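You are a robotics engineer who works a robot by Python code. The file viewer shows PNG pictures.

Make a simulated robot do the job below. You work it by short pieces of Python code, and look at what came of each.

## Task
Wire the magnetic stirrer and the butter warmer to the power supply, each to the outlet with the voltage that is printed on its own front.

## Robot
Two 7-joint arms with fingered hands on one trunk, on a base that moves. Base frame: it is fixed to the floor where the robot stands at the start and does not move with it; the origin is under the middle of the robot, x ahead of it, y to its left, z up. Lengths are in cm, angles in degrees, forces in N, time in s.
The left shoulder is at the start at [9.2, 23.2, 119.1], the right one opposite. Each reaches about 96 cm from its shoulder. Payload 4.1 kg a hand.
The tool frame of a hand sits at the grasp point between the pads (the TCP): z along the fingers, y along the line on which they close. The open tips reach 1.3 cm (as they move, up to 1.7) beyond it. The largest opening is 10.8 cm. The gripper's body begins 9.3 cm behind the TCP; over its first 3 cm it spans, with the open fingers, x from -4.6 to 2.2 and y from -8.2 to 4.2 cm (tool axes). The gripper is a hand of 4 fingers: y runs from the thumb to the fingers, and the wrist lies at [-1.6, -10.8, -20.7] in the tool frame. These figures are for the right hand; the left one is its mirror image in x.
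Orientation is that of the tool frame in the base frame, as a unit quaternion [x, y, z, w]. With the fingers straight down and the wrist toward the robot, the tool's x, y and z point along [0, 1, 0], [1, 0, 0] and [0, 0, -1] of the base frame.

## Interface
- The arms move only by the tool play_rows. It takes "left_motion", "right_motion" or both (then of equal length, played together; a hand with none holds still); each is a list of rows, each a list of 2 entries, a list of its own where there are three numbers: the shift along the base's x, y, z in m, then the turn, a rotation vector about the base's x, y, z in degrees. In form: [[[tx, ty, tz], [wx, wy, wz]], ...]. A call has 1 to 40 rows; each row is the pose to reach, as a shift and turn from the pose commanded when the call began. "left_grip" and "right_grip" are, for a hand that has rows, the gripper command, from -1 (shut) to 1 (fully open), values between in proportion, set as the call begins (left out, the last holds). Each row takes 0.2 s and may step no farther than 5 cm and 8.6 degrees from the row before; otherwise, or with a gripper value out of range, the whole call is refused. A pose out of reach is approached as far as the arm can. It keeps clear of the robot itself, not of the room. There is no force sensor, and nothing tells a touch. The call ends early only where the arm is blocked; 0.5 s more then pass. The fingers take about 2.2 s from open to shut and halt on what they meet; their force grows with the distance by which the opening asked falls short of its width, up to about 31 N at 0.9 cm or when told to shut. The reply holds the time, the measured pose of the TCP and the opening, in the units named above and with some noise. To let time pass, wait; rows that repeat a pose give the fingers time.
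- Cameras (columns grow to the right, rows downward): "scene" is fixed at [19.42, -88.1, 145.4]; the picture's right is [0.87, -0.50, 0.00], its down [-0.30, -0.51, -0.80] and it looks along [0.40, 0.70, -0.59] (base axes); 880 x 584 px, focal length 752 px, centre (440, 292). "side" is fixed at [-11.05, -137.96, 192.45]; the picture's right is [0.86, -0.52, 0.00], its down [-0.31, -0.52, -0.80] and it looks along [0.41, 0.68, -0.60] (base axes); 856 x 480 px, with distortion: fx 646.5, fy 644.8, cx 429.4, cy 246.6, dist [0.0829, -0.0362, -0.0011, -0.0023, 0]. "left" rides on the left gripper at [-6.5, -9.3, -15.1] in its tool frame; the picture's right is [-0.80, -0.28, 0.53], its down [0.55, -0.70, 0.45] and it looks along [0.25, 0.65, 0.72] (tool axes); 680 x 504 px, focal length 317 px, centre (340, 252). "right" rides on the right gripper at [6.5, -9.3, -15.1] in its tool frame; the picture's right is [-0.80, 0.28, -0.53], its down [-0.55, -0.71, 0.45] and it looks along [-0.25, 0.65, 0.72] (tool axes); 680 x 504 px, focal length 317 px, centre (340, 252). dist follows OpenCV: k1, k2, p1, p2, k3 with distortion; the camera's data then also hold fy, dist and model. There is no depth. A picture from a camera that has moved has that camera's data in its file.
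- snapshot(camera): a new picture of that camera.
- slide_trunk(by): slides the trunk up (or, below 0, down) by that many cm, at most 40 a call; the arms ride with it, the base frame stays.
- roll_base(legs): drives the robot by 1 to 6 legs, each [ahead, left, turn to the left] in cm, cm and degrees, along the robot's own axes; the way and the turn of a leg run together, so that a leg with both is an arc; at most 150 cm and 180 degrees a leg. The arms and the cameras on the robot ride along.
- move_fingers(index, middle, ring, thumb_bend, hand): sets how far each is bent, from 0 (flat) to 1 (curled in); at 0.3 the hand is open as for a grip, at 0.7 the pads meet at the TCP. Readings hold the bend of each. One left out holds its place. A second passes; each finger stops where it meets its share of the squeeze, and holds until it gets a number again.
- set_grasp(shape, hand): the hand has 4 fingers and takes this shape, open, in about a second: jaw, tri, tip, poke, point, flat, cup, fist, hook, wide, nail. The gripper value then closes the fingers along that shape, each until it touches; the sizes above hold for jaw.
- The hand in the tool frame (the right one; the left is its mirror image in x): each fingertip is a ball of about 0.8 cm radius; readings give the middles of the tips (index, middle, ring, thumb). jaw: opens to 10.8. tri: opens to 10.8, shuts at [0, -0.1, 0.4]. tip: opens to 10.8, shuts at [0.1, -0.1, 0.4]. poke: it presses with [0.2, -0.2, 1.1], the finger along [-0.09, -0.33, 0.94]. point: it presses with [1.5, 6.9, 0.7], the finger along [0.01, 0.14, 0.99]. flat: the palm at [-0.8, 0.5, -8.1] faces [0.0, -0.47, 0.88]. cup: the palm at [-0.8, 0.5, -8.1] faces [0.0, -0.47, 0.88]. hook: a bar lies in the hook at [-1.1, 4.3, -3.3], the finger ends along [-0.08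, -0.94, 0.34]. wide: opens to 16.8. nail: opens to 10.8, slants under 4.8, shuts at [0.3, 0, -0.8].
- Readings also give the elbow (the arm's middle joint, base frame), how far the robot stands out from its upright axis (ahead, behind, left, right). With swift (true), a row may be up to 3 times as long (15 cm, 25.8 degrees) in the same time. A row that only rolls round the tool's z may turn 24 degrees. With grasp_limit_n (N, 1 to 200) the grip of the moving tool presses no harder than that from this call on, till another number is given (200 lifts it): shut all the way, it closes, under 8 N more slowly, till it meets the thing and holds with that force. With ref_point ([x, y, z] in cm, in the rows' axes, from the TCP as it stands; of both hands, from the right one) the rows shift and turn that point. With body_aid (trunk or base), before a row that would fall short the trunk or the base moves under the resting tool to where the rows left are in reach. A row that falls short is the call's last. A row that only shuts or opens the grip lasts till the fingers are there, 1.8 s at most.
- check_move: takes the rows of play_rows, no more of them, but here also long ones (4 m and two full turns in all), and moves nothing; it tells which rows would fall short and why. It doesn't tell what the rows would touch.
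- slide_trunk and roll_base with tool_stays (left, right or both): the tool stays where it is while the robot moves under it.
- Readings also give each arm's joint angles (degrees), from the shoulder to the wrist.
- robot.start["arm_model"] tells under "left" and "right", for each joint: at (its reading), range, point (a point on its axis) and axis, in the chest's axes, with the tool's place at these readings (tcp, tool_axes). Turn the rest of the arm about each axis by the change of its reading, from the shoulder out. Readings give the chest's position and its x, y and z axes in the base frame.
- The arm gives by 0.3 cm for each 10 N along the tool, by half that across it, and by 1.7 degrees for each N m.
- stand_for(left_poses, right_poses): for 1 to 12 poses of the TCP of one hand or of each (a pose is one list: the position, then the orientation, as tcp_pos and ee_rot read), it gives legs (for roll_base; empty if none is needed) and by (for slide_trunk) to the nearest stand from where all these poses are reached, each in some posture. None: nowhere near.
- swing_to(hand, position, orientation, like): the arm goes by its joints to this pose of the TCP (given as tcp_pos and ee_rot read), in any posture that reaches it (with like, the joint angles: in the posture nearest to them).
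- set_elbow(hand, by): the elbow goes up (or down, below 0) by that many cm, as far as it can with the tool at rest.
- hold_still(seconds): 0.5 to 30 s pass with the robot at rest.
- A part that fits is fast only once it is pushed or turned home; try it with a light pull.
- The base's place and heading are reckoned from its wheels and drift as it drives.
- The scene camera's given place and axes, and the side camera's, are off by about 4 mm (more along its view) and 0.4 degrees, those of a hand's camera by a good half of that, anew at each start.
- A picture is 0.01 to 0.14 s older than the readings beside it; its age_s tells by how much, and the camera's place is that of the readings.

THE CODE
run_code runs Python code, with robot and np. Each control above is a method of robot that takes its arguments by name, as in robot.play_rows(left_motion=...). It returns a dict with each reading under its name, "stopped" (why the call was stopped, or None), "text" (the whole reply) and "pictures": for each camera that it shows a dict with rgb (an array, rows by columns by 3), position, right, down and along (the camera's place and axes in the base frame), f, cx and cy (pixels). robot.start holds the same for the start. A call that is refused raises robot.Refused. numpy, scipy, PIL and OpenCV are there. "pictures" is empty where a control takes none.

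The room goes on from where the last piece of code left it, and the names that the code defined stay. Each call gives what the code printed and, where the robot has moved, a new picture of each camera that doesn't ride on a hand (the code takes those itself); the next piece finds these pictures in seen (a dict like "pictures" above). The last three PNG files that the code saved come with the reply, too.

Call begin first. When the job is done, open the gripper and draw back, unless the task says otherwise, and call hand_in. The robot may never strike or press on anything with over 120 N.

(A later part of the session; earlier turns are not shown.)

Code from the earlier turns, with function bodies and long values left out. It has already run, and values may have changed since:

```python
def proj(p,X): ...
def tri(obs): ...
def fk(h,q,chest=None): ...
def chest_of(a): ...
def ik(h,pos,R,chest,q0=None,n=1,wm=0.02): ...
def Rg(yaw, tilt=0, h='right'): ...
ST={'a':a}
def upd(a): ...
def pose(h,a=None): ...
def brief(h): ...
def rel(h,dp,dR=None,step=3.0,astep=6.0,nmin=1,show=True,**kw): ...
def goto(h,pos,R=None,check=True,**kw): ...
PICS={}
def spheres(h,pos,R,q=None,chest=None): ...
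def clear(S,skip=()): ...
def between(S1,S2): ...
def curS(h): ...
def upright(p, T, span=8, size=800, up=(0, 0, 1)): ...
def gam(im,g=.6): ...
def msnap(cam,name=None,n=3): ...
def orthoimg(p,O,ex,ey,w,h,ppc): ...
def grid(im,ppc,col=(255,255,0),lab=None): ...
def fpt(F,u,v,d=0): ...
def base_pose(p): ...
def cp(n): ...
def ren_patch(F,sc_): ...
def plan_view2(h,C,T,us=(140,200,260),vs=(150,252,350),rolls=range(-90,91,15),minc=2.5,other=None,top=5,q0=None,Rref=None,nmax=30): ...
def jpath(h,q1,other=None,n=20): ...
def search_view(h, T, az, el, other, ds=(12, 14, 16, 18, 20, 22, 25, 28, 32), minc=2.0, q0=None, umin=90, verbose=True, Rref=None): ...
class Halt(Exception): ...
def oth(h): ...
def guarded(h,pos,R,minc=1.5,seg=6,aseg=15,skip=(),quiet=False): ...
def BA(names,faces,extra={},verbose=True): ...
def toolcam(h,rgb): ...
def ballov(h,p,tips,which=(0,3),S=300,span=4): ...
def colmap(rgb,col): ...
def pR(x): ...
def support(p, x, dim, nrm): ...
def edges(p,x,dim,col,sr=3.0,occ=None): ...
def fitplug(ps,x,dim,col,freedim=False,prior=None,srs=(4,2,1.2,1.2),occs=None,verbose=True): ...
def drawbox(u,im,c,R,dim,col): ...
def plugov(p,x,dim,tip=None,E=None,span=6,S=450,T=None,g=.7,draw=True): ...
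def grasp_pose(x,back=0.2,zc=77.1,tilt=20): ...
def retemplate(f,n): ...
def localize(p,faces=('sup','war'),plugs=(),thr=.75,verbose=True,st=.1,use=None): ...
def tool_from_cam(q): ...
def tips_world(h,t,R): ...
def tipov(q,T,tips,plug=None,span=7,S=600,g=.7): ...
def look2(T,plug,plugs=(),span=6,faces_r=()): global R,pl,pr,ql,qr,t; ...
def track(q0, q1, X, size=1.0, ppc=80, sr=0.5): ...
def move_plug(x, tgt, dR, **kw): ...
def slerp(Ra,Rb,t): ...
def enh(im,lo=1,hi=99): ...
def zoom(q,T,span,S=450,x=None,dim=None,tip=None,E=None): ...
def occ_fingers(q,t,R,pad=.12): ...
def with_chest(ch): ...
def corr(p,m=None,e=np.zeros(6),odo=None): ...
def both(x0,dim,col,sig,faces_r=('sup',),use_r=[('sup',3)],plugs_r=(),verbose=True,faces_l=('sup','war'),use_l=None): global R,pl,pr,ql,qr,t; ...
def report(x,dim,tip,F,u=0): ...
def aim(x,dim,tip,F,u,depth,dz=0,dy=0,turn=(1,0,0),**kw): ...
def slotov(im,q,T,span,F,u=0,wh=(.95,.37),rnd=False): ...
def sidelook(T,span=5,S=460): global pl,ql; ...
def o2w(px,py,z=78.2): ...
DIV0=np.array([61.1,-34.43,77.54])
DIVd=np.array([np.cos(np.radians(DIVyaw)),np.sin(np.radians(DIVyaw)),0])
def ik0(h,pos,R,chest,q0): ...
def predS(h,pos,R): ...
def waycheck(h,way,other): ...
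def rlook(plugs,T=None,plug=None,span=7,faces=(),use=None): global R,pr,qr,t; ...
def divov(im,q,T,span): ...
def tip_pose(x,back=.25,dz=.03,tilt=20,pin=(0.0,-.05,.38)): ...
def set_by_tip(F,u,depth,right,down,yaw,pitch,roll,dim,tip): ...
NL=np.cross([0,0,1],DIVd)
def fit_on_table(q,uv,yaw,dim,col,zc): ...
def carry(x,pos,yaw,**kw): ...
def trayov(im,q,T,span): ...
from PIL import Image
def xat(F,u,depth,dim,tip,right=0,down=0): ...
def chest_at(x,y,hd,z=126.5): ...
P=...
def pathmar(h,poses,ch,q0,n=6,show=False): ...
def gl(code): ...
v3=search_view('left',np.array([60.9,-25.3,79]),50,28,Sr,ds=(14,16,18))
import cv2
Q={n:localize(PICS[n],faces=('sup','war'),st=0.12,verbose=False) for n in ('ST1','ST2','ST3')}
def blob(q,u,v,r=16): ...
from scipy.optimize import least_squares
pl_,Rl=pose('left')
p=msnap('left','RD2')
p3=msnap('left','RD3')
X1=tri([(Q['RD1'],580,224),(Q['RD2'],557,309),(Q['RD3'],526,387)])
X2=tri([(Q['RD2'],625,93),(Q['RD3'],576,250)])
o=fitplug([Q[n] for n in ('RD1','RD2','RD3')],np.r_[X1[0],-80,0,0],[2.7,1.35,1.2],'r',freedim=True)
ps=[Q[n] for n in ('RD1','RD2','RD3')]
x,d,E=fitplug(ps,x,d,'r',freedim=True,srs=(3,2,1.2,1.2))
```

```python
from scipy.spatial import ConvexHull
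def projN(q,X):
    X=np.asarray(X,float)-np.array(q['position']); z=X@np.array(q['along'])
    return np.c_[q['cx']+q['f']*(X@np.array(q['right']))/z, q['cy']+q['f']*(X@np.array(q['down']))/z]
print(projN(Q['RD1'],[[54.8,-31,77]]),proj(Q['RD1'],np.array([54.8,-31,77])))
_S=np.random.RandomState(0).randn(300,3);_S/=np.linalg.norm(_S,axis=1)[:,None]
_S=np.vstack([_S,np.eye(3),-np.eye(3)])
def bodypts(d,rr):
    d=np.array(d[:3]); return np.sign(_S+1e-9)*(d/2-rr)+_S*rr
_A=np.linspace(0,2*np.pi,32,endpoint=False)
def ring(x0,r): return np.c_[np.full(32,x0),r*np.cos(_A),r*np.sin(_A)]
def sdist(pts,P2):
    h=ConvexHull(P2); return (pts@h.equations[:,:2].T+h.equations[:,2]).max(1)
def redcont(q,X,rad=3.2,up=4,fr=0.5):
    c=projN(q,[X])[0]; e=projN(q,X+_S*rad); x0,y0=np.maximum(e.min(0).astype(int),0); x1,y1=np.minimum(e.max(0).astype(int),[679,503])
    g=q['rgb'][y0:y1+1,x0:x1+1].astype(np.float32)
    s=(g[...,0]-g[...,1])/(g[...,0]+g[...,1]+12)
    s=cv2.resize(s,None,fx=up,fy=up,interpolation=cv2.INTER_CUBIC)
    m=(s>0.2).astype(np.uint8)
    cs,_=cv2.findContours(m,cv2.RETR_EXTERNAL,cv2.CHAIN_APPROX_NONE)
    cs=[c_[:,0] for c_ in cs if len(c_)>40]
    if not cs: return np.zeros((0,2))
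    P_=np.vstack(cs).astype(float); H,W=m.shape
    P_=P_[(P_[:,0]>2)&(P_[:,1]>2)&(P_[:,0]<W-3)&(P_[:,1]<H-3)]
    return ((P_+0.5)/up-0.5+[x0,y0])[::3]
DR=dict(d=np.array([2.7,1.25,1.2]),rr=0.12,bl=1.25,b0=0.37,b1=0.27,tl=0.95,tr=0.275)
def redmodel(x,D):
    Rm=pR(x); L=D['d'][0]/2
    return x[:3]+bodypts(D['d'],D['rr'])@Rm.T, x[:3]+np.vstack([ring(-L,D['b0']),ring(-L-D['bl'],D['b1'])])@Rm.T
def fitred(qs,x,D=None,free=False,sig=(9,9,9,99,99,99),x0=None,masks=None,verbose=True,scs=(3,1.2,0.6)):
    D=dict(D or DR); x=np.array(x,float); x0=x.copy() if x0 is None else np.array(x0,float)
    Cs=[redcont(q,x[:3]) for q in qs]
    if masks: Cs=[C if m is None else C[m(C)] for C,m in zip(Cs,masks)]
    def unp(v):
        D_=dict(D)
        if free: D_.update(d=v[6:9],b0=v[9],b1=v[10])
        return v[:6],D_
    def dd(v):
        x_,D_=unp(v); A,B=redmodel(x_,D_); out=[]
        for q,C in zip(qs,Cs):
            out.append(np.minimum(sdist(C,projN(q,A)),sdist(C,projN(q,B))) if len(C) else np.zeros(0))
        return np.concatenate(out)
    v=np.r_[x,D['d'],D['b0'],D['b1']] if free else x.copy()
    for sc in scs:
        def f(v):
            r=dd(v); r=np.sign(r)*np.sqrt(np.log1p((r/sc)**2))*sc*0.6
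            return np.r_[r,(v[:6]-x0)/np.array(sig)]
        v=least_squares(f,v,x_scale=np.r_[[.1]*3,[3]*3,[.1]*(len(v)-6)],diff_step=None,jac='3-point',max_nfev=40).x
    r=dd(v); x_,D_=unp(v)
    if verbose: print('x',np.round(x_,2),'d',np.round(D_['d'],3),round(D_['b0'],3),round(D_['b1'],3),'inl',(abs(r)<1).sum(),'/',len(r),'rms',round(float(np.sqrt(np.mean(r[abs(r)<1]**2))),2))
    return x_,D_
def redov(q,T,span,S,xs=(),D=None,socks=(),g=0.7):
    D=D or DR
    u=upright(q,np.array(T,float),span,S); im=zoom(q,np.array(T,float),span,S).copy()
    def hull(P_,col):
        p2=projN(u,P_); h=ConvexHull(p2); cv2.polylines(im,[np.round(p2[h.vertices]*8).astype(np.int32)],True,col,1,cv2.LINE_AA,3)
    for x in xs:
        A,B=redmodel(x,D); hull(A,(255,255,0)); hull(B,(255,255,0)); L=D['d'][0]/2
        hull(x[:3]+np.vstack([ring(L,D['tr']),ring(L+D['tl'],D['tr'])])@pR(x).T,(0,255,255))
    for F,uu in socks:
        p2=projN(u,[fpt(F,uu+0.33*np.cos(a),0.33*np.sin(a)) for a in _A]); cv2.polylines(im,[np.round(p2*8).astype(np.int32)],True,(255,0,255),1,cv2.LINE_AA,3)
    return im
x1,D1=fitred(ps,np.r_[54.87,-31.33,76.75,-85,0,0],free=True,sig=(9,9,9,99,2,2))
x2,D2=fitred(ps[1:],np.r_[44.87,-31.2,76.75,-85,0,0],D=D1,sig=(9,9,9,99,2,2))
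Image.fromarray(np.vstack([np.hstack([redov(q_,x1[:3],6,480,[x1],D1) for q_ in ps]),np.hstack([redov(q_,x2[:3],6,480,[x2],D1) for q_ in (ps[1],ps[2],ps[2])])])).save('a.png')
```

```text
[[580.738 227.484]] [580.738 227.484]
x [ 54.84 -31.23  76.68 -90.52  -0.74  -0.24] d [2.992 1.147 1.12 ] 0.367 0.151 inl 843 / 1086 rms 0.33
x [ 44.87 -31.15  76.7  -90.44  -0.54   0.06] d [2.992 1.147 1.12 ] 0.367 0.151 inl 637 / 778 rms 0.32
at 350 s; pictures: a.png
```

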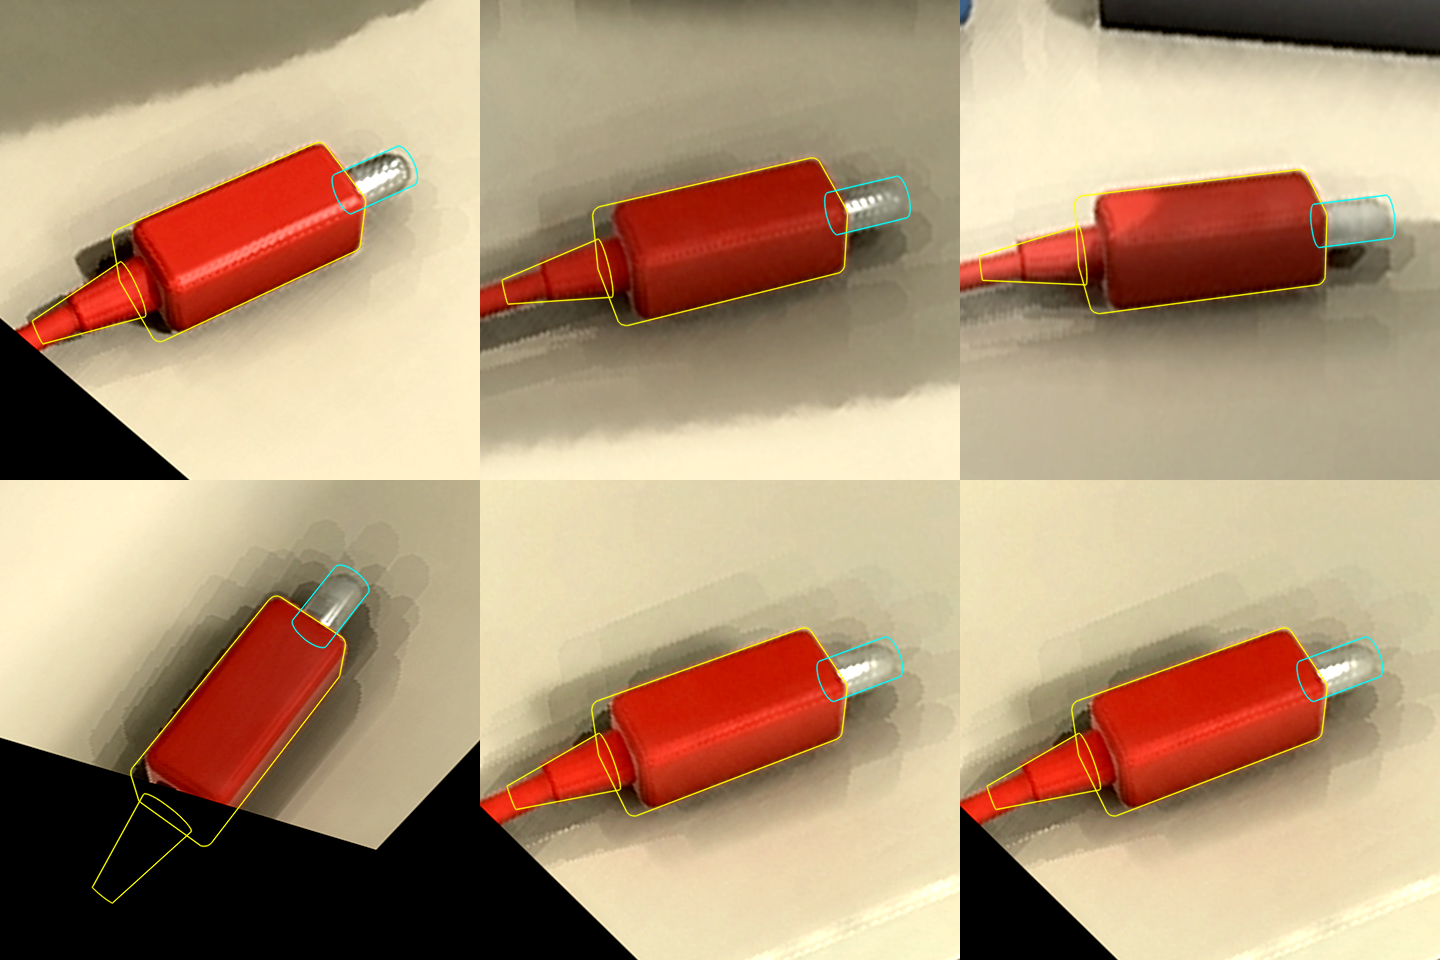

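```python
DR=dict(d=np.array([2.72,1.15,1.12]),rr=0.12,bl=1.05,b0=0.39,b1=0.27,tl=0.88,tr=0.275)
x1[1]-=0.13; x2[1]-=0.13
x1,D1=fitred(ps,x1,free=True,sig=(9,9,9,99,2,2),scs=(0.8,0.5))
DR.update(d=D1['d'],b0=D1['b0'],b1=D1['b1'])
x2,_=fitred(ps[1:],x2,sig=(9,9,9,99,2,2),scs=(0.8,0.5))
Image.fromarray(np.vstack([np.hstack([redov(q_,x1[:3],6,480,[x1]) for q_ in ps]),np.hstack([redov(q_,x2[:3],6,480,[x2]) for q_ in (ps[1],ps[2],ps[2])])])).save('a.png')
gp=tip_pose(x2,back=0.3,dz=0.4); print(gp[0],gp[1].as_quat())
chN=chest_of(ST['a'])
for dz in (0,5):
  res=pathmar('right',[([52,-48,92],Rg(30,20)),(gp[0]+[0,0,6],gp[1]),gp,([63,-35.3,78.5],Rg(66.5,20)),P['sup']],(chN[0]+[0,0,dz],chN[1]),[-10,6,-59,115,-38,-79,22],n=6)
  for r_ in res: print(round(r_[0]),np.round(r_[1]),np.round(r_[2]) if r_[2] is not None else None)
```

```text
x [ 54.84 -31.36  76.68 -90.53  -0.41  -0.42] d [2.736 1.144 1.125] 0.405 0.242 inl 881 / 1089 rms 0.29
x [ 44.87 -31.28  76.7  -90.47  -0.26  -0.08] d [2.736 1.144 1.125] 0.405 0.242 inl 680 / 778 rms 0.29
[ 44.903 -30.849  77.456] [ 0.696  0.696 -0.108  0.138]
2 [ 20.  45. -52. 142.  12. -84.  22.] [ 19. -73. 100.]
3 [-13.  -4. -59. 118. -49. -87.  20.] [  6. -38.  89.]
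20 [-12.   2. -60. 111. -47. -81.  31.] [  5. -42.  89.]
29 [ 33.  33. -65. 108.  29. -50. -10.] [ 29. -67.  99.]
39 [ 49.  26. -56.  77.  77. -51. -68.] [ 39. -63. 105.]
9 [ 11.  39. -48. 135.   6. -79.  14.] [ 15. -69. 101.]
10 [-12.   1. -60. 112. -47. -82.  29.] [  5. -41.  94.]
25 [-10.   5. -61. 103. -46. -77.  39.] [  6. -44.  93.]
32 [ 30.  30. -66. 101.  27. -45. -14.] [ 28. -65. 102.]
44 [ 46.  21. -55.  68.  78. -50. -75.] [ 39. -60. 108.]
at 350 s; pictures: a.png
```

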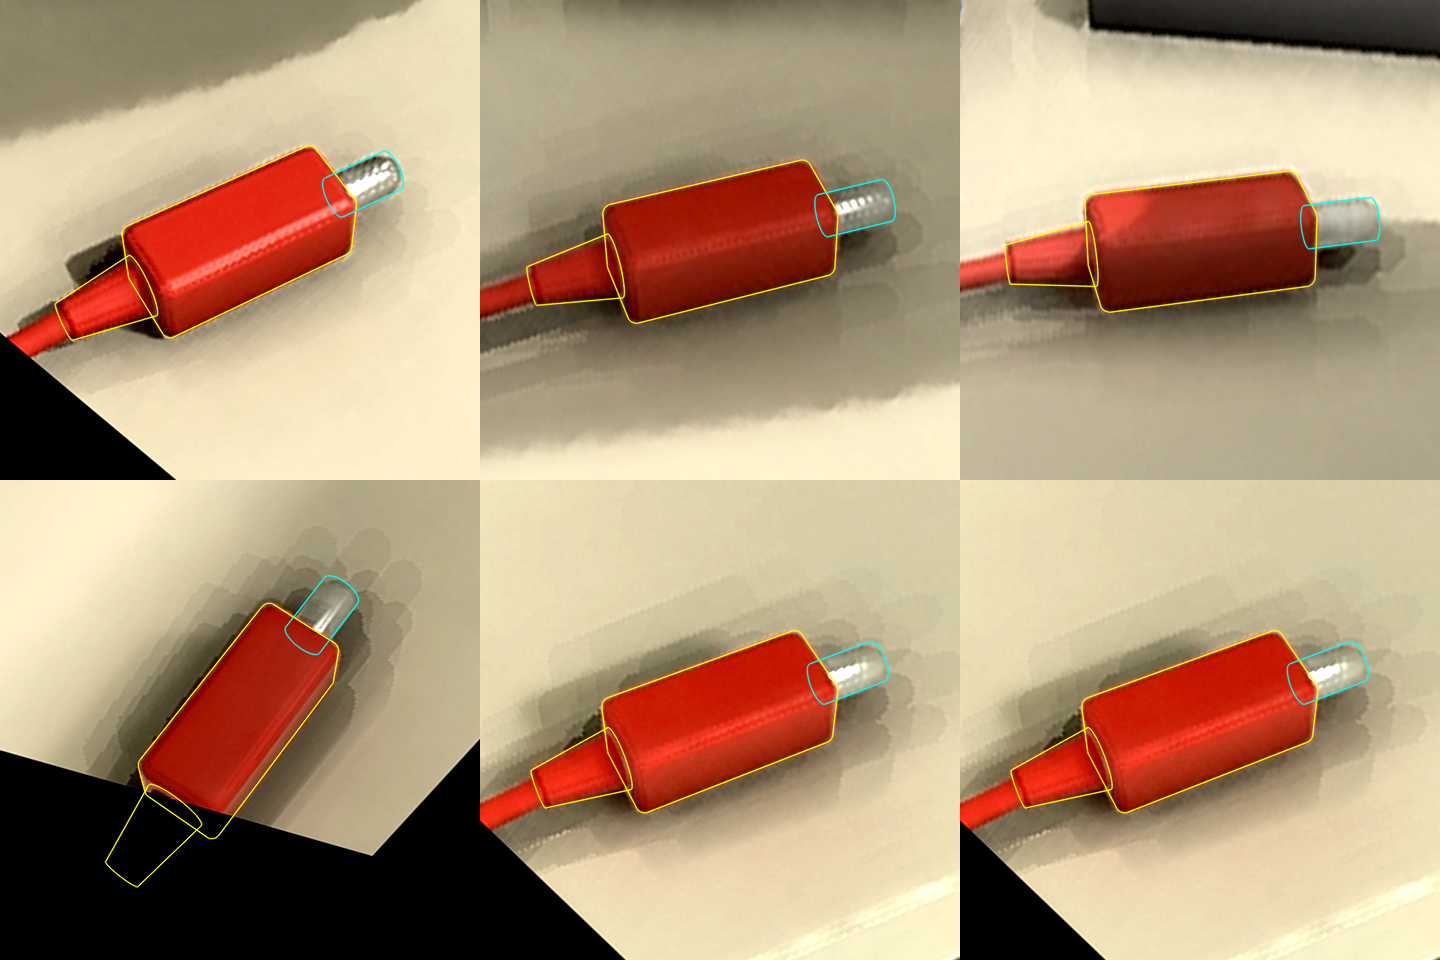

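```python
for tilt in (0,10,20):
  for back in (0,8):
    for dz in (0,6):
        c_=(chN[0]+[0,0,dz]-back*chN[1][:,0],chN[1])
        g=tip_pose(x2,back=0.3,dz=0.4,tilt=tilt)
        res=pathmar('right',[g,(g[0]+[0,0,6],g[1]),([63,-35.3,78.5],Rg(66.5,20))],c_,[-10,6,-59,115,-38,-79,22],n=6)
        el=c_[1].T@(res[0][2]-c_[0])
        print(tilt,back,dz,[round(r_[0]) for r_ in res],np.round(res[0][1]),'elbow in chest',np.round(el))
```

```text
0 0 0 [23, 15, 17] [ -8.  12. -59. 121. -26. -77.  42.] elbow in chest [  3. -29. -38.]
0 0 6 [32, 23, 25] [ -7.  16. -61. 112. -27. -68.  51.] elbow in chest [  4. -32. -37.]
0 8 0 [29, 21, 23] [  4.  14. -55. 115. -16. -77.  45.] elbow in chest [ 11. -30. -37.]
0 8 6 [38, 29, 32] [  4.  15. -58. 106. -18. -67.  51.] elbow in chest [ 11. -31. -37.]
10 0 0 [28, 20, 20] [-10.   6. -59. 116. -37. -80.  35.] elbow in chest [  1. -25. -38.]
10 0 6 [33, 28, 28] [ -8.  10. -61. 108. -36. -73.  45.] elbow in chest [  3. -28. -38.]
10 8 0 [30, 25, 27] [  2.   7. -55. 111. -27. -81.  37.] elbow in chest [ 10. -26. -38.]
10 8 6 [33, 30, 35] [  3.  10. -58. 102. -27. -73.  46.] elbow in chest [ 11. -28. -38.]
20 0 0 [25, 19, 24] [-12.   2. -60. 111. -47. -81.  31.] elbow in chest [  1. -22. -38.]
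20 0 6 [28, 25, 30] [ -9.   5. -61. 102. -46. -76.  41.] elbow in chest [  2. -24. -38.]
20 8 0 [25, 20, 27] [  1.   2. -55. 105. -37. -83.  32.] elbow in chest [  9. -22. -38.]
20 8 6 [28, 25, 31] [  2.   5. -58.  96. -36. -77.  41.] elbow in chest [ 10. -25. -38.]
at 350 s; pictures: none, as the robot has not moved
```

```python
pl_,Rl=pose('left')
guarded('left',pl_+[2,6,7],Rl)
guarded('left',[62,-12,94],slerp(Rl,v3[1],0.7))
a=robot.slide_trunk(by=5); upd(a); brief('left'); brief('right')
print(clear(curS('left')),between(curS('left'),curS('right')))
gp=tip_pose(x2,back=0.3,dz=0.4,tilt=10)
tgt=np.array([50,-40,92.]); Rt=Rg(15,10)
o=ik('right',tgt,Rt,chest_of(ST['a']),q0=[-8,10,-61,108,-36,-73,45]); print(o)
```

```text
left t 352.1 [ 51.81 -32.68  90.75] q [0.851, -0.186, 0.485, -0.081] w 2.16 J [56.9, 30.1, -108.1, 133.9, -13.2, -86.6, 12.1] el [58.3, 3.52, 108.57] stop None
  min clearance 9.1 now (np.float64(11.8), 'stirrer', 1) 13.9
left t 356.6 [ 62.14 -12.19  93.91] q [0.833, 0.034, 0.552, 0.002] w 2.16 J [44.9, 68.7, -107.1, 132.4, -53.7, -66.6, 43.8] el [50.47, 27.4, 117.46] stop None
  min clearance 9.6 now (np.float64(11.2), 'stirrer', 3) 29.3
left t 357.8 [ 61.97 -12.2   98.84] q [0.833, 0.034, 0.552, 0.002] w 2.16 J [45.2, 68.6, -107.5, 132.6, -53.7, -66.9, 43.8] el [50.54, 27.13, 122.39] stop None
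right t 357.8 [ 61.42 -53.49  98.94] q [0.049, 0.984, 0.037, 0.17] w 2.84 J [38.8, 59.9, -46.7, 93.8, -73.7, 53.8, 95.5] el [24.46, -79.2, 118.35] stop None
(np.float64(15.9), 'stirrer', 0) (np.float64(29.2), (np.int64(10), np.int64(7)))
[(np.float64(9.11703569141261), array([  6.754,  19.971, -48.419, 134.883,  -4.852, -92.959,  21.293]), array([ 15.063, -56.991,  95.227]))]
at 358 s; pictures: scene, side
```

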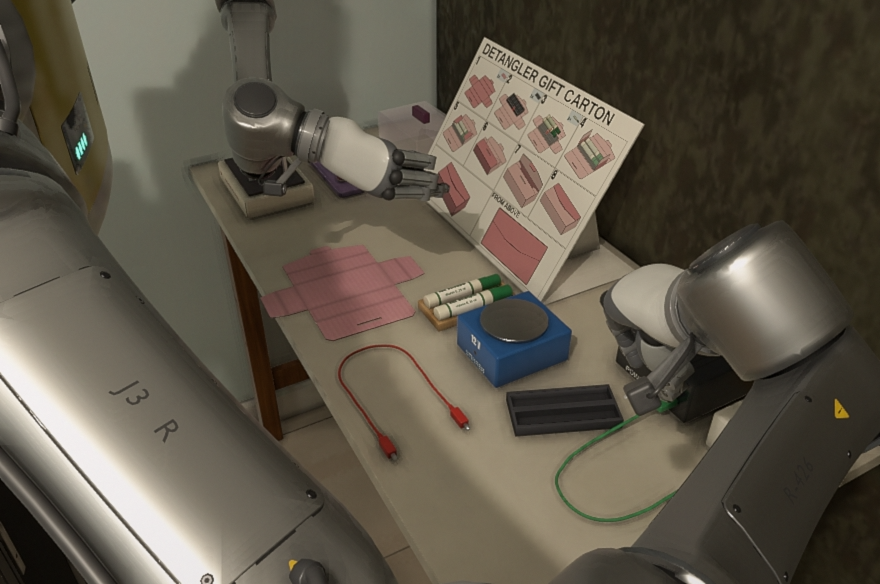

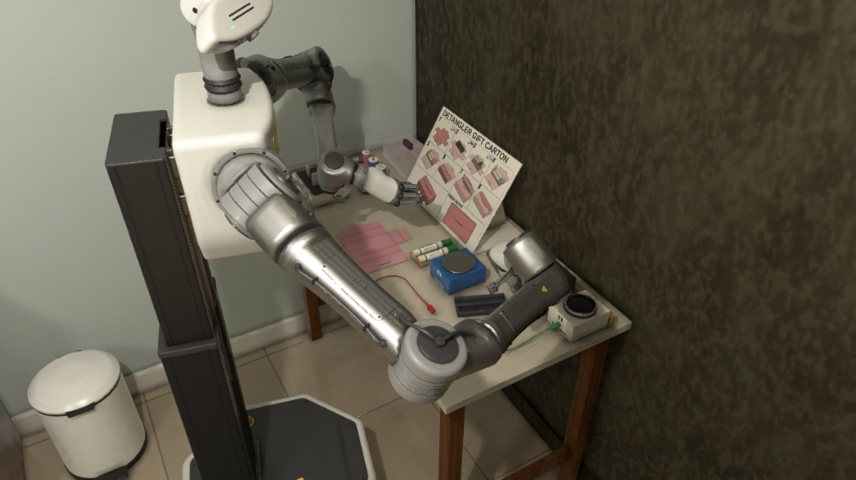

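```python
tgt=np.array([55,-42,92.]); Rt=Rg(20,10); chN=chest_of(ST['a'])
o=ik('right',tgt,Rt,chN,q0=[-8,10,-61,108,-36,-73,45]); print(o); qt=o[0][1]
qa=np.array(ST['a']['right_joint angles']); Sl=curS('left')
for t_ in np.linspace(0,1,9):
    qq=qa+(qt-qa)*t_; f_=fk('right',qq,chN); S=spheres('right',f_[0],f_[1],qq,chN)
    print(round(t_,2),np.round(f_[0]),clear(S),between(S,Sl)[0])
```

```text
[(np.float64(13.099340721570968), array([ 23.191,  36.484, -57.091, 130.901,   9.819, -82.654,  36.401]), array([ 22.626, -68.094, 102.839]))]
0.0 [ 61. -53.  99.] (np.float64(21.4), 'table', 1) 28.9
0.12 [ 64. -46. 103.] (np.float64(23.0), 'warmer', 1) 23.9
0.25 [ 67. -42. 107.] (np.float64(24.9), 'supply', 1) 22.5
0.38 [ 69. -41. 110.] (np.float64(24.9), 'wall', 0) 23.7
0.5 [ 70. -42. 110.] (np.float64(23.3), 'wall', 0) 25.0
0.62 [ 70. -43. 107.] (np.float64(23.0), 'wall', 3) 22.7
0.75 [ 67. -43. 102.] (np.float64(20.8), 'supply', 1) 20.8
0.88 [ 62. -43.  97.] (np.float64(16.9), 'tray', 1) 19.7
1.0 [ 55. -42.  92.] (np.float64(13.0), 'tray', 0) 18.7
at 358 s; pictures: none, as the robot has not moved
```

```python
a=robot.swing_to(hand='right',position=[float(v) for v in tgt],orientation=[float(v) for v in Rt.as_quat()],like=[float(v) for v in qt]); upd(a); brief('right')
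guarded('right',gp[0]+[0,0,5],gp[1])
```

```text
right t 361.6 [ 54.96 -42.12  92.04] q [0.573, 0.815, -0.051, 0.072] w 2.86 J [23.1, 36.0, -57.4, 130.9, 9.1, -83.1, 36.5] el [22.51, -68.03, 102.9] stop None
right t 364.1 [ 44.73 -30.86  82.5 ] q [0.704, 0.704, -0.045, 0.077] w 2.86 J [5.9, 18.5, -74.0, 119.0, -28.5, -90.2, 56.0] el [13.41, -55.22, 94.7] stop None
  min clearance 4.9 now (np.float64(4.9), 'table', 1) 13.7
at 364 s; pictures: scene, side
```

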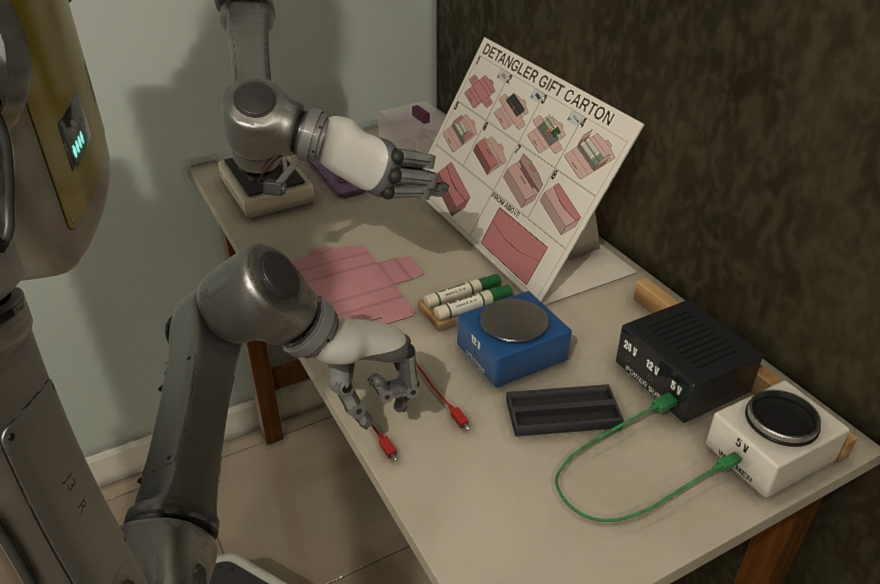

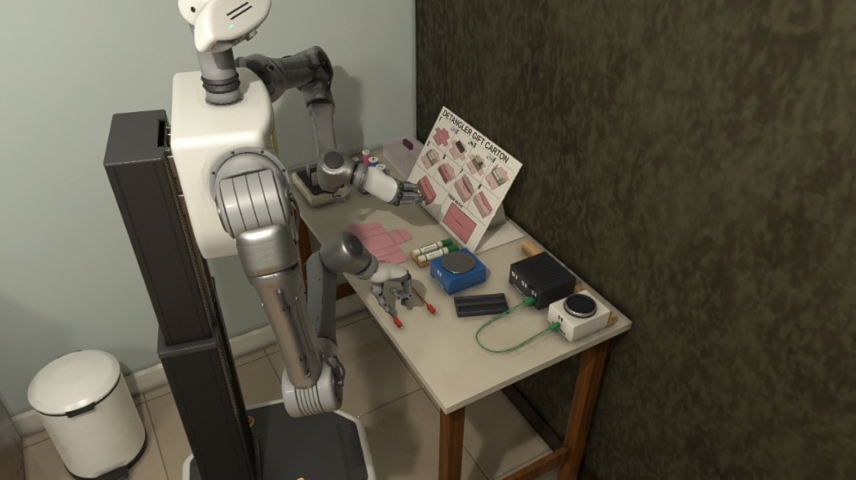

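```python
p=msnap('right','RG1'); qr=corr(p)
xr,_=fitred([qr],x2,sig=(1,1,0.01,5,0.5,0.5),scs=(4,1.5,0.6))
tt,RR=pose('right')
print(tips_world('right',tt,RR))
Image.fromarray(np.hstack([gam(p['rgb'],0.7),redov(qr,x2[:3],8,504,[x2])])).save('a.png')
Sg=predS('right',gp[0],gp[1]); Sg=np.vstack([Sg,curS('right')])
for az,el in ((100,22),(115,25),(130,30)):
    try: vv=search_view('left',x2[:3],az,el,Sg,ds=(14,16,18,20,23,26))
    except Exception as e: print(az,e)
```

```text
x [ 44.82 -31.31  76.7  -90.08  -0.25  -0.03] d [2.736 1.144 1.125] 0.405 0.242 inl 147 / 196 rms 0.33
[[ 46.994 -30.925  82.239]
 [ 44.125 -30.894  87.701]
 [ 43.789 -32.487  88.859]
 [ 42.611 -31.01   82.002]]
az 100 el 22 d 16 (590, 410) 75 ang 130 pos [ 34.  -27.6  75.1] clear 2.6 ('table', 12) 2.7 margin 14 [  66.   24. -133.   97. -123.   -9.   41.] el [ 60.  -1. 117.]
az 115 el 25 d 26 (590, 90) 0 ang 57 pos [ 59.3 -28.1  90.1] clear 5.4 ('stirrer', 2) 3.7 margin 30 [  66.   48. -117.   92. -121.  -47.  135.] el [ 60.  13. 123.]
az 130 el 30 d 23 (590, 90) -15 ang 64 pos [ 59.6 -34.7  86.5] clear 2.9 ('stirrer', 2) 2.3 margin 56 [ 24.  33. -54.  82. -54.  41.  40.] el [ 45.  14. 102.]
at 364 s; pictures: a.png
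```

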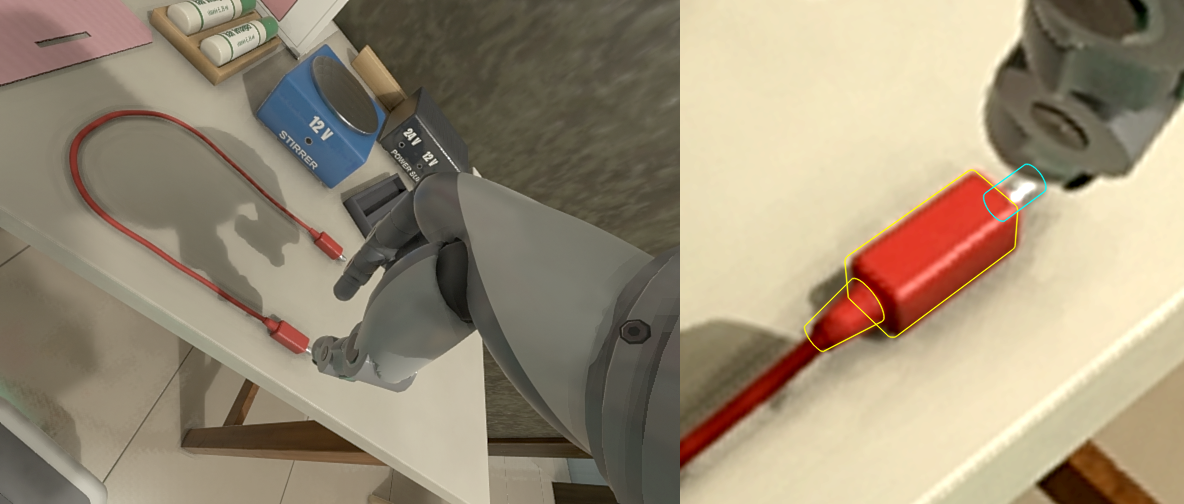

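```python
rel('right',[0,0,0],nmin=4,grip=-0.66,grasp_limit_n=8)
x2=xr.copy(); x2[3:]=[-90.3,0,0]; x2[2]=76.71
gp=tip_pose(x2,back=0.2,dz=0.4,tilt=10)
goto('right',gp[0]+[0,0,1.2],gp[1],step=1.2)
def rlk(x,span=6,S=600,fit=True,sig=(1,1,0.01,5,0.5,0.5),faces=()):
    p=msnap('right','RG'); q=corr(p)
    if faces: q=localize(p,faces=faces,st=0.12)
    xx=fitred([q],x,sig=sig,scs=(2,1,0.6))[0] if fit else x
    tt,RR=tool_from_cam(q); tw=tips_world('right',tt,RR)
    rl=(tw[[0,3]]-xx[:3])@pR(xx); print('tips in plug frame (index, thumb)',np.round(rl,2).tolist(),'z',np.round(tw[[0,3],2],2))
    return q,xx,redov(q,xx[:3],span,S,[xx])
qr,xr,im=rlk(x2)
print(ST['a']['right_fingertips'])
Image.fromarray(im).save('a.png')
```

```text
right t 365.4 [ 44.76 -30.88  82.47] q [0.704, 0.704, -0.046, 0.077] w 1.78 J [5.9, 18.4, -74.0, 118.9, -28.5, -90.3, 55.9] el [13.62, -55.11, 94.78] stop None
right t 366.6 [ 45.   -30.9   78.52] q [0.704, 0.704, -0.047, 0.078] w 1.78 J [5.5, 19.3, -74.6, 113.0, -29.1, -84.5, 59.6] el [13.02, -55.58, 94.72] stop None
x [ 44.79 -31.12  76.71 -89.97  -0.02   0.03] d [2.736 1.144 1.125] 0.405 0.242 inl 109 / 201 rms 0.41
tips in plug frame (index, thumb) [[-0.13, 1.93, 1.65], [-0.1, -1.48, 1.53]] z [78.36 78.24]
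[[-0.02, 1.63, 0.35], [-0.93, -0.37, -5.14], [-2.7, -0.66, -6.02], [-0.04, -1.78, 0.31]]
at 367 s; pictures: scene, side, a.png
```

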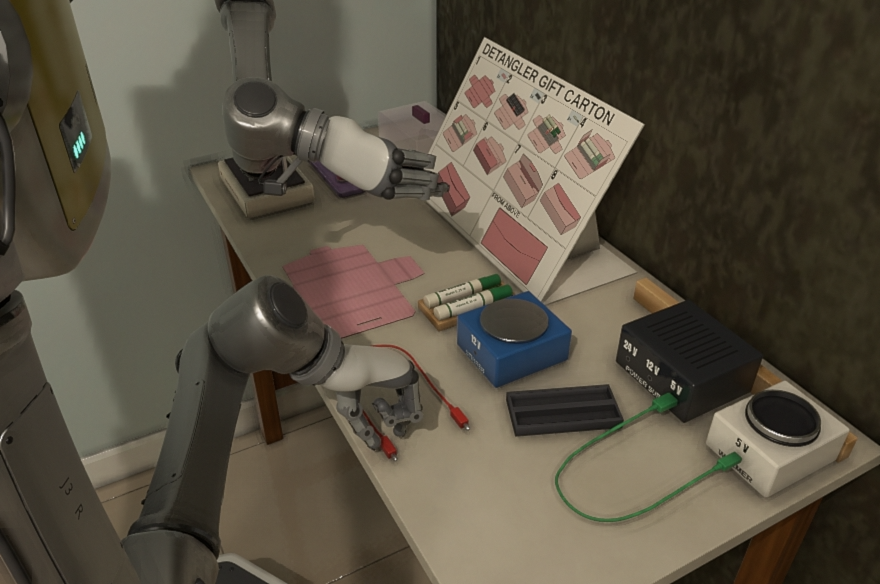

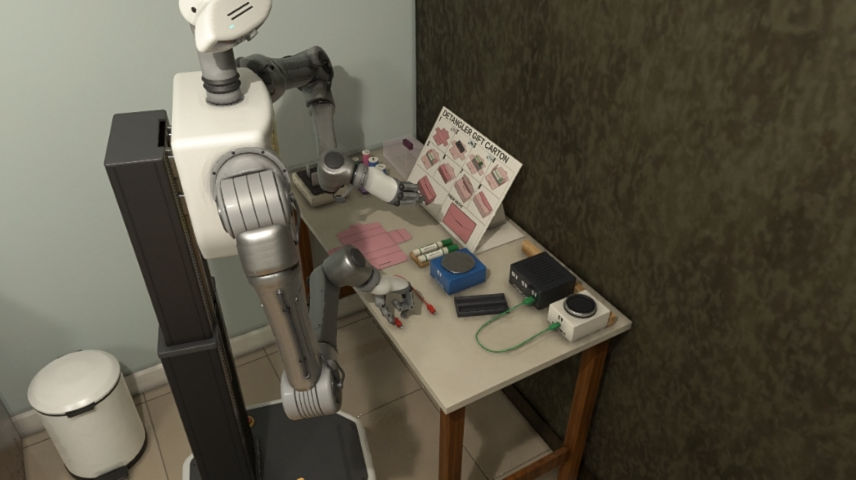

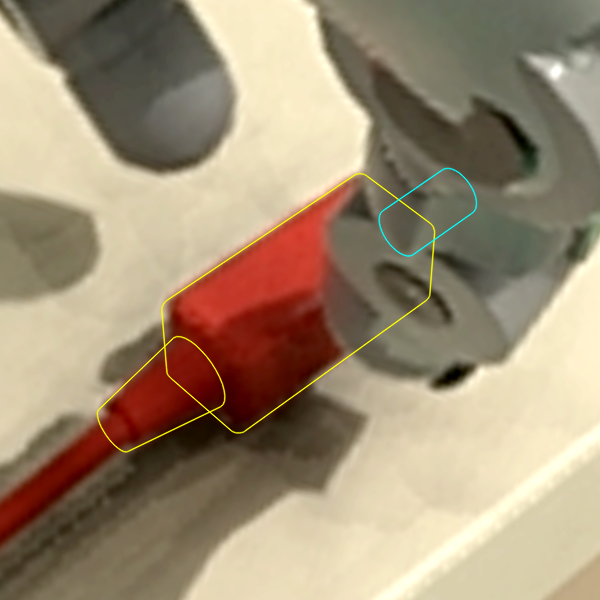

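```python
rel('right',[-0.17,0,0],nmin=2)
rel('right',[0,0,-0.9],step=0.45)
qr,xr,im1=rlk(xr)
rel('right',[0,0,-0.35],nmin=2)
qr,xr,im2=rlk(xr)
print(ST['a']['right_fingertips'])
Image.fromarray(np.hstack([im1,im2])).save('a.png')
```

```text
right t 367.2 [ 44.77 -31.01  78.65] q [0.704, 0.704, -0.046, 0.077] w 1.78 J [5.3, 19.3, -74.7, 113.1, -29.2, -84.6, 59.6] el [12.94, -55.72, 94.73] stop None
right t 367.9 [ 44.77 -30.92  77.85] q [0.704, 0.704, -0.047, 0.078] w 1.78 J [5.1, 19.3, -74.7, 111.6, -29.5, -83.2, 60.3] el [12.63, -55.51, 94.4] stop None
x [ 44.82 -31.12  76.71 -90.01  -0.05   0.05] d [2.736 1.144 1.125] 0.405 0.242 inl 98 / 220 rms 0.37
tips in plug frame (index, thumb) [[-0.1, 1.72, 0.9], [-0.07, -1.69, 0.79]] z [77.61 77.5 ]
right t 368.7 [ 44.81 -31.03  77.55] q [0.704, 0.704, -0.046, 0.077] w 1.79 J [5.0, 19.4, -74.7, 111.1, -29.6, -82.6, 60.6] el [12.78, -55.69, 94.35] stop None
x [ 44.84 -31.12  76.71 -89.98  -0.07   0.04] d [2.736 1.144 1.125] 0.405 0.242 inl 100 / 227 rms 0.42
tips in plug frame (index, thumb) [[-0.08, 1.69, 0.69], [-0.05, -1.72, 0.58]] z [77.4  77.28]
[[-0.02, 1.63, 0.35], [-0.93, -0.37, -5.14], [-2.7, -0.66, -6.02], [-0.04, -1.78, 0.31]]
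at 369 s; pictures: scene, side, a.png
```

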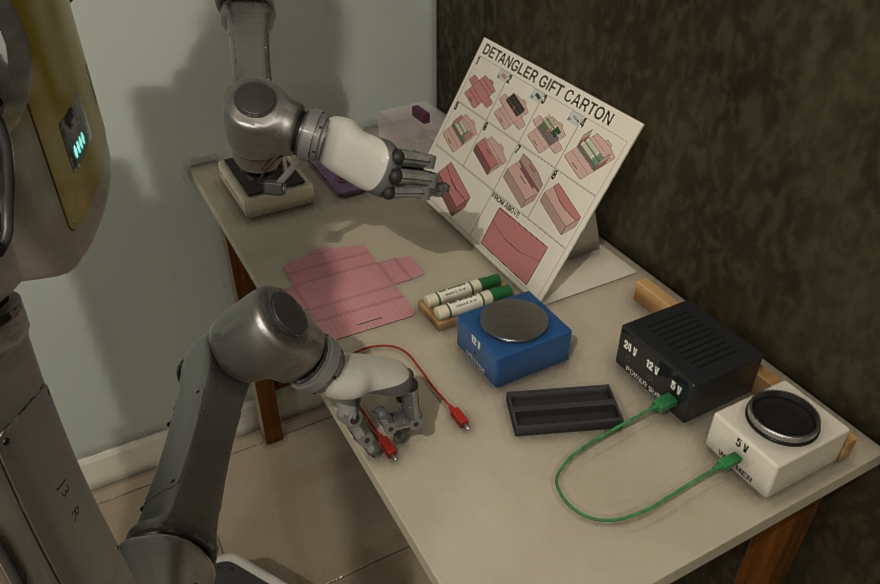

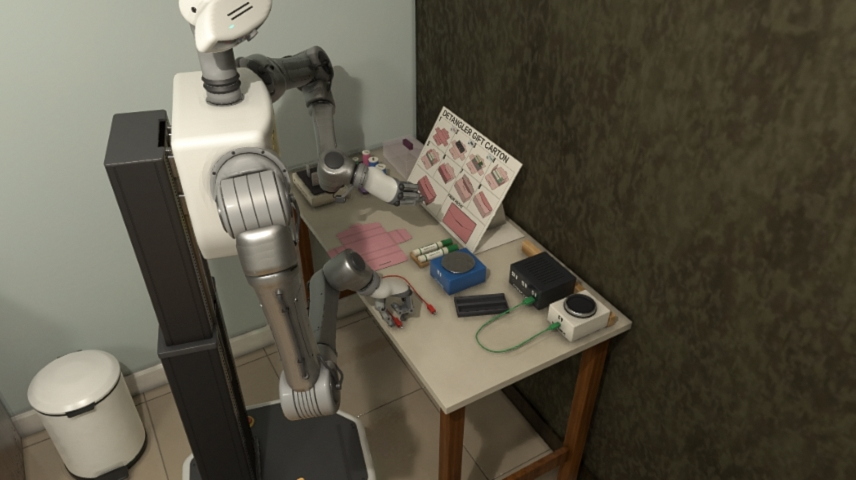

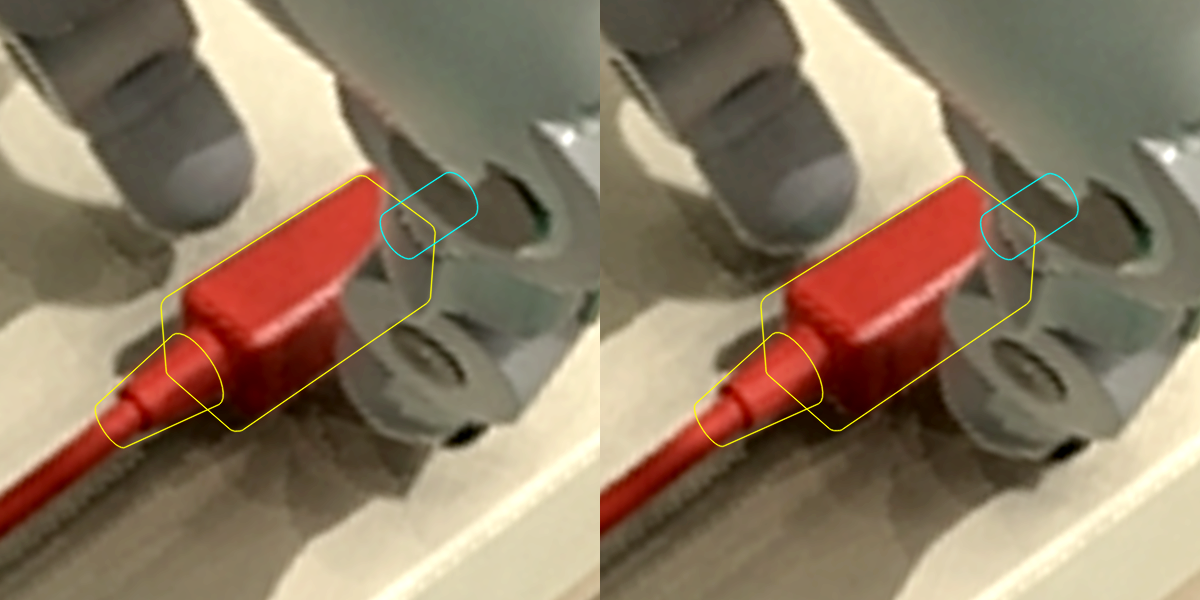

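```python
x2=np.array([44.83,-31.32,76.71,-90.2,0,0])
rel('right',[0,0,-0.25],nmin=2)
qr,xr,im1=rlk(x2,fit=False); print(ST['a']['right_fingertips'])
rel('right',[0,0,0],nmin=6,grip=-1,grasp_limit_n=8)
qr,xr,im2=rlk(x2,fit=False); print(ST['a']['right_fingertips'])
Image.fromarray(np.hstack([im1,im2])).save('a.png')
```

```text
right t 369.3 [ 44.77 -30.98  77.55] q [0.704, 0.704, -0.046, 0.077] w 1.81 J [5.0, 19.3, -74.7, 111.0, -29.6, -82.6, 60.5] el [12.78, -55.69, 94.35] stop None
tips in plug frame (index, thumb) [[-0.32, 1.64, 0.67], [-0.34, -1.64, 0.6]] z [77.38 77.31]
[[-0.02, 1.63, 0.35], [-0.93, -0.37, -5.14], [-2.7, -0.66, -6.02], [0.02, -1.65, 0.27]]
right t 371.8 [ 44.72 -30.93  77.58] q [0.704, 0.705, -0.046, 0.075] w 0.58 J [5.0, 19.3, -74.6, 111.1, -29.4, -82.8, 60.4] el [12.66, -55.67, 94.9] stop None
tips in plug frame (index, thumb) [[-0.44, 0.82, 0.54], [-0.3, -1.45, 0.47]] z [77.25 77.18]
[[0.13, 0.88, 0.4], [-0.85, -0.35, -6.27], [-2.72, -0.35, -7.18], [0.01, -1.4, 0.39]]
at 372 s; pictures: scene, side, a.png
```

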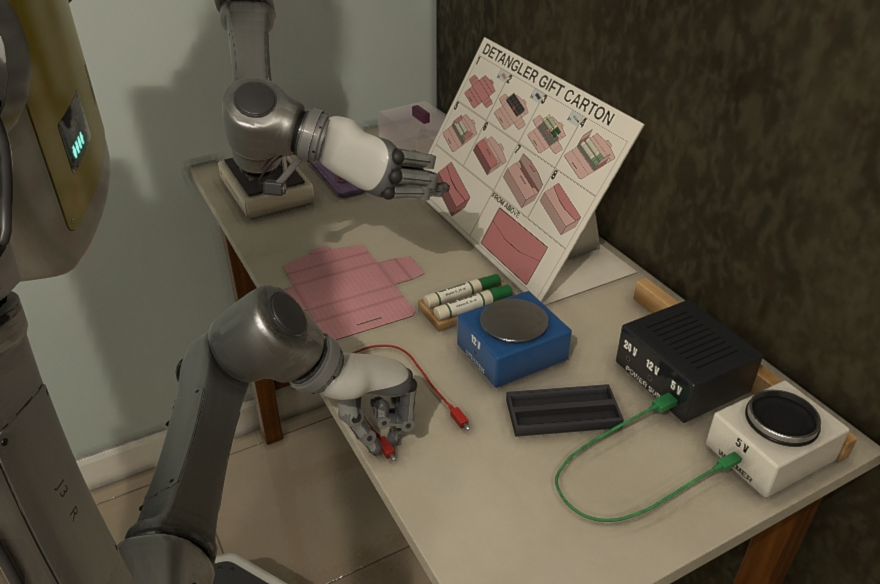

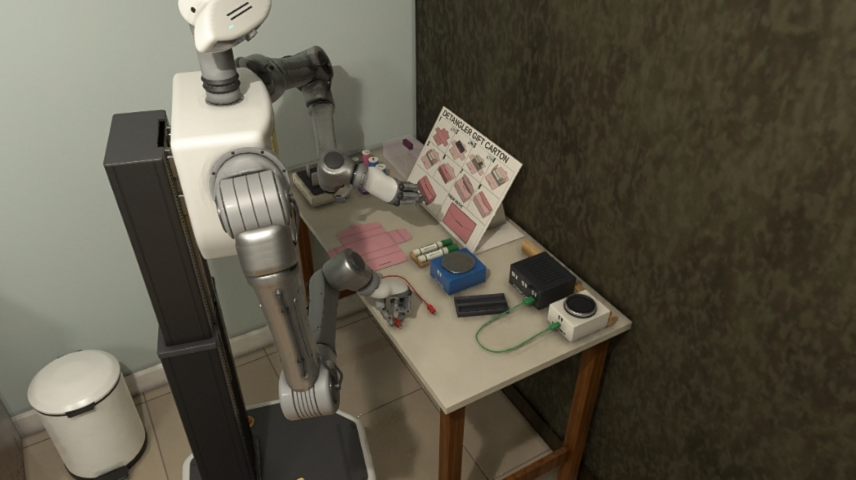

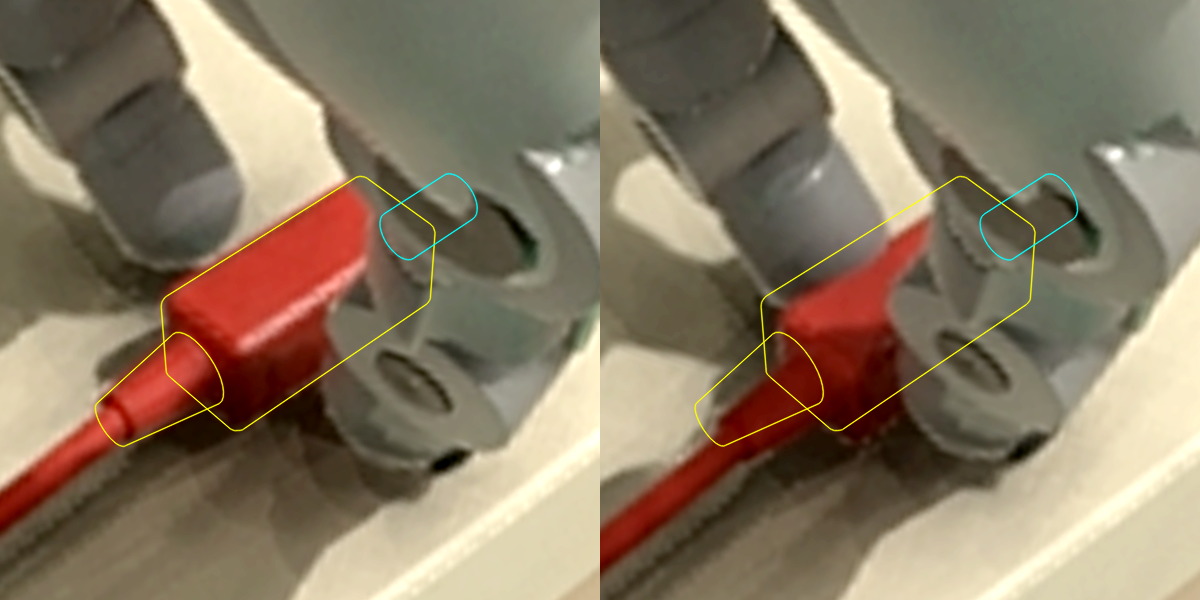

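```python
rel('right',[0,0,1.6],step=0.5)
xg=x2+np.array([-0.2,0,1.4,0,0,0])
qr,xr,im1=rlk(xg,fit=False); print(ST['a']['right_fingertips'])
Image.fromarray(np.hstack([im1,cv2.resize(gam(qr['rgb'],0.7),(810,600))])).save('a.png')
```

```text
right t 373.1 [ 44.92 -30.89  78.73] q [0.704, 0.705, -0.045, 0.077] w 0.77 J [5.6, 19.4, -74.8, 113.4, -29.1, -84.9, 59.7] el [13.09, -55.57, 94.47] stop None
tips in plug frame (index, thumb) [[-0.5, 1.45, 0.28], [-0.39, -1.05, 0.22]] z [78.39 78.33]
[[0.1, 1.1, 0.43], [-0.88, -0.43, -5.99], [-2.7, -0.58, -6.65], [0.01, -1.4, 0.39]]
at 373 s; pictures: scene, side, a.png
```

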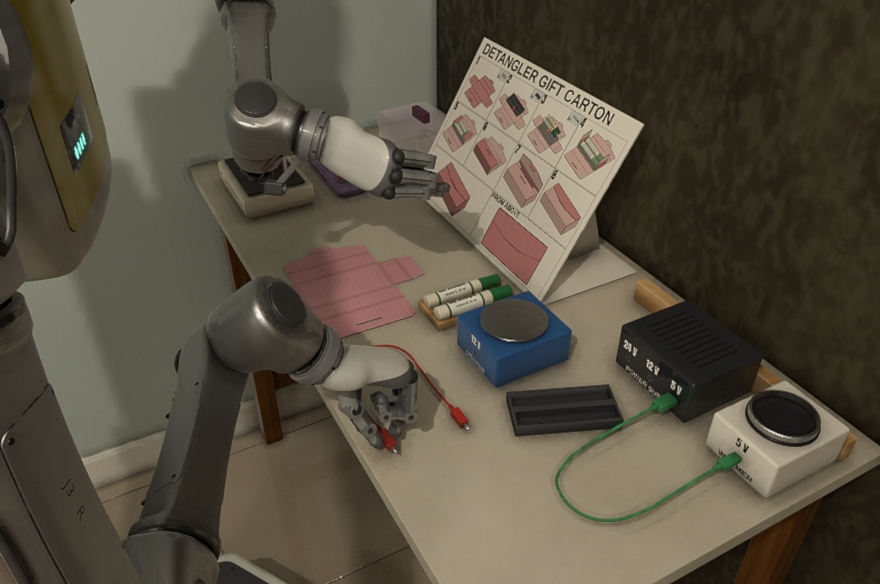

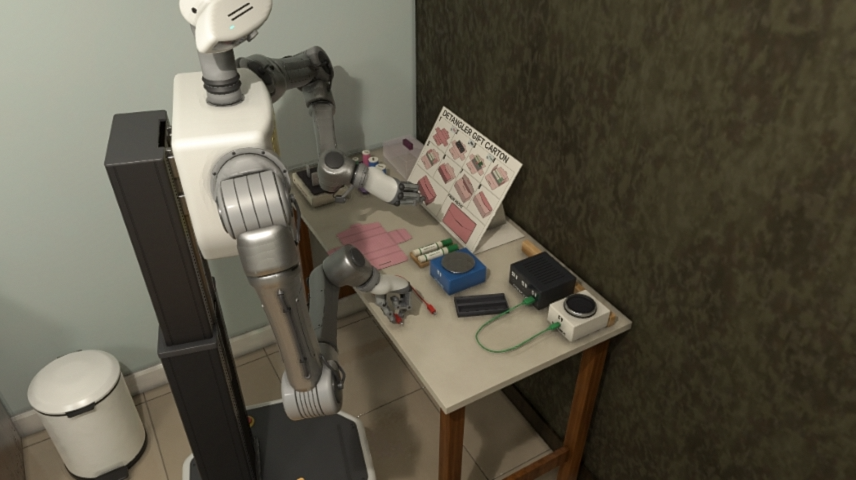

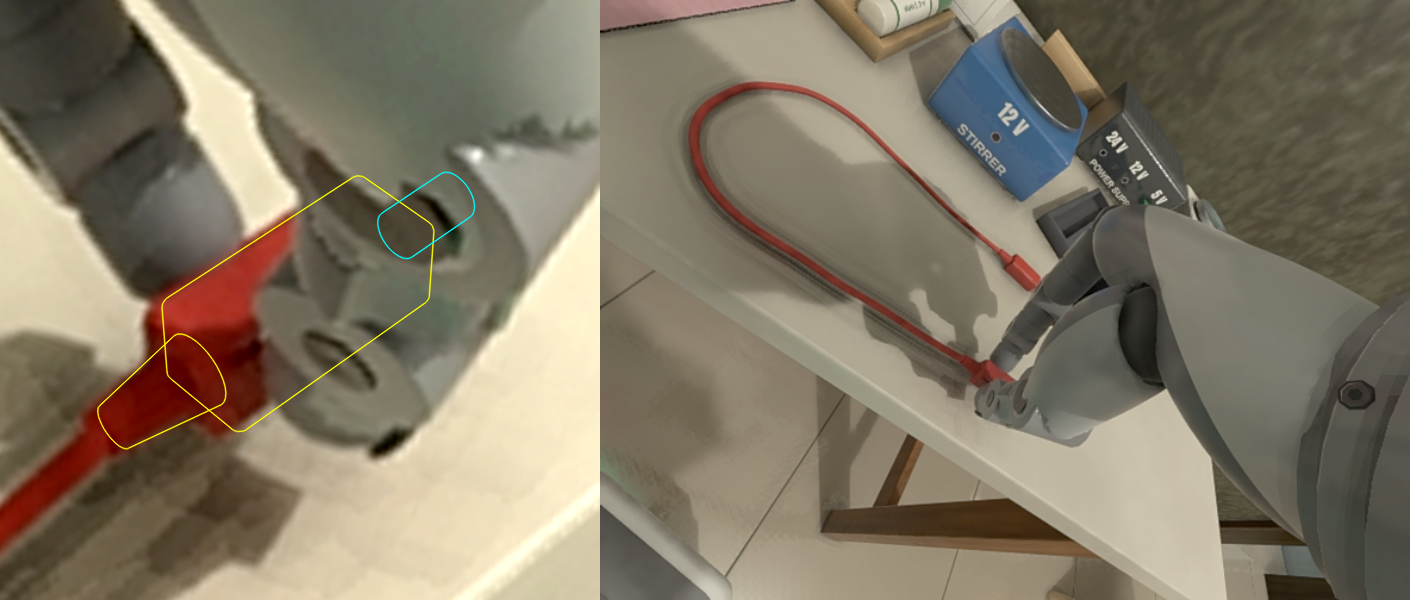

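```python
print(DIV0,DIVd,NL)
ims=[]
for n in ('RD1','ST3','RD2'):
    im=orthoimg(Q[n],DIV0+DIVd*5,DIVd,-NL,16,10,45)
    im=gam(np.asarray(im).astype(np.uint8),0.5)
    ims.append(grid(im,45))
Image.fromarray(np.vstack(ims)).save('a.png')
```

```text
[ 61.1  -34.43  77.54] [ 0.917 -0.399  0.   ] [ 0.399  0.917 -0.   ]
at 373 s; pictures: a.png
```

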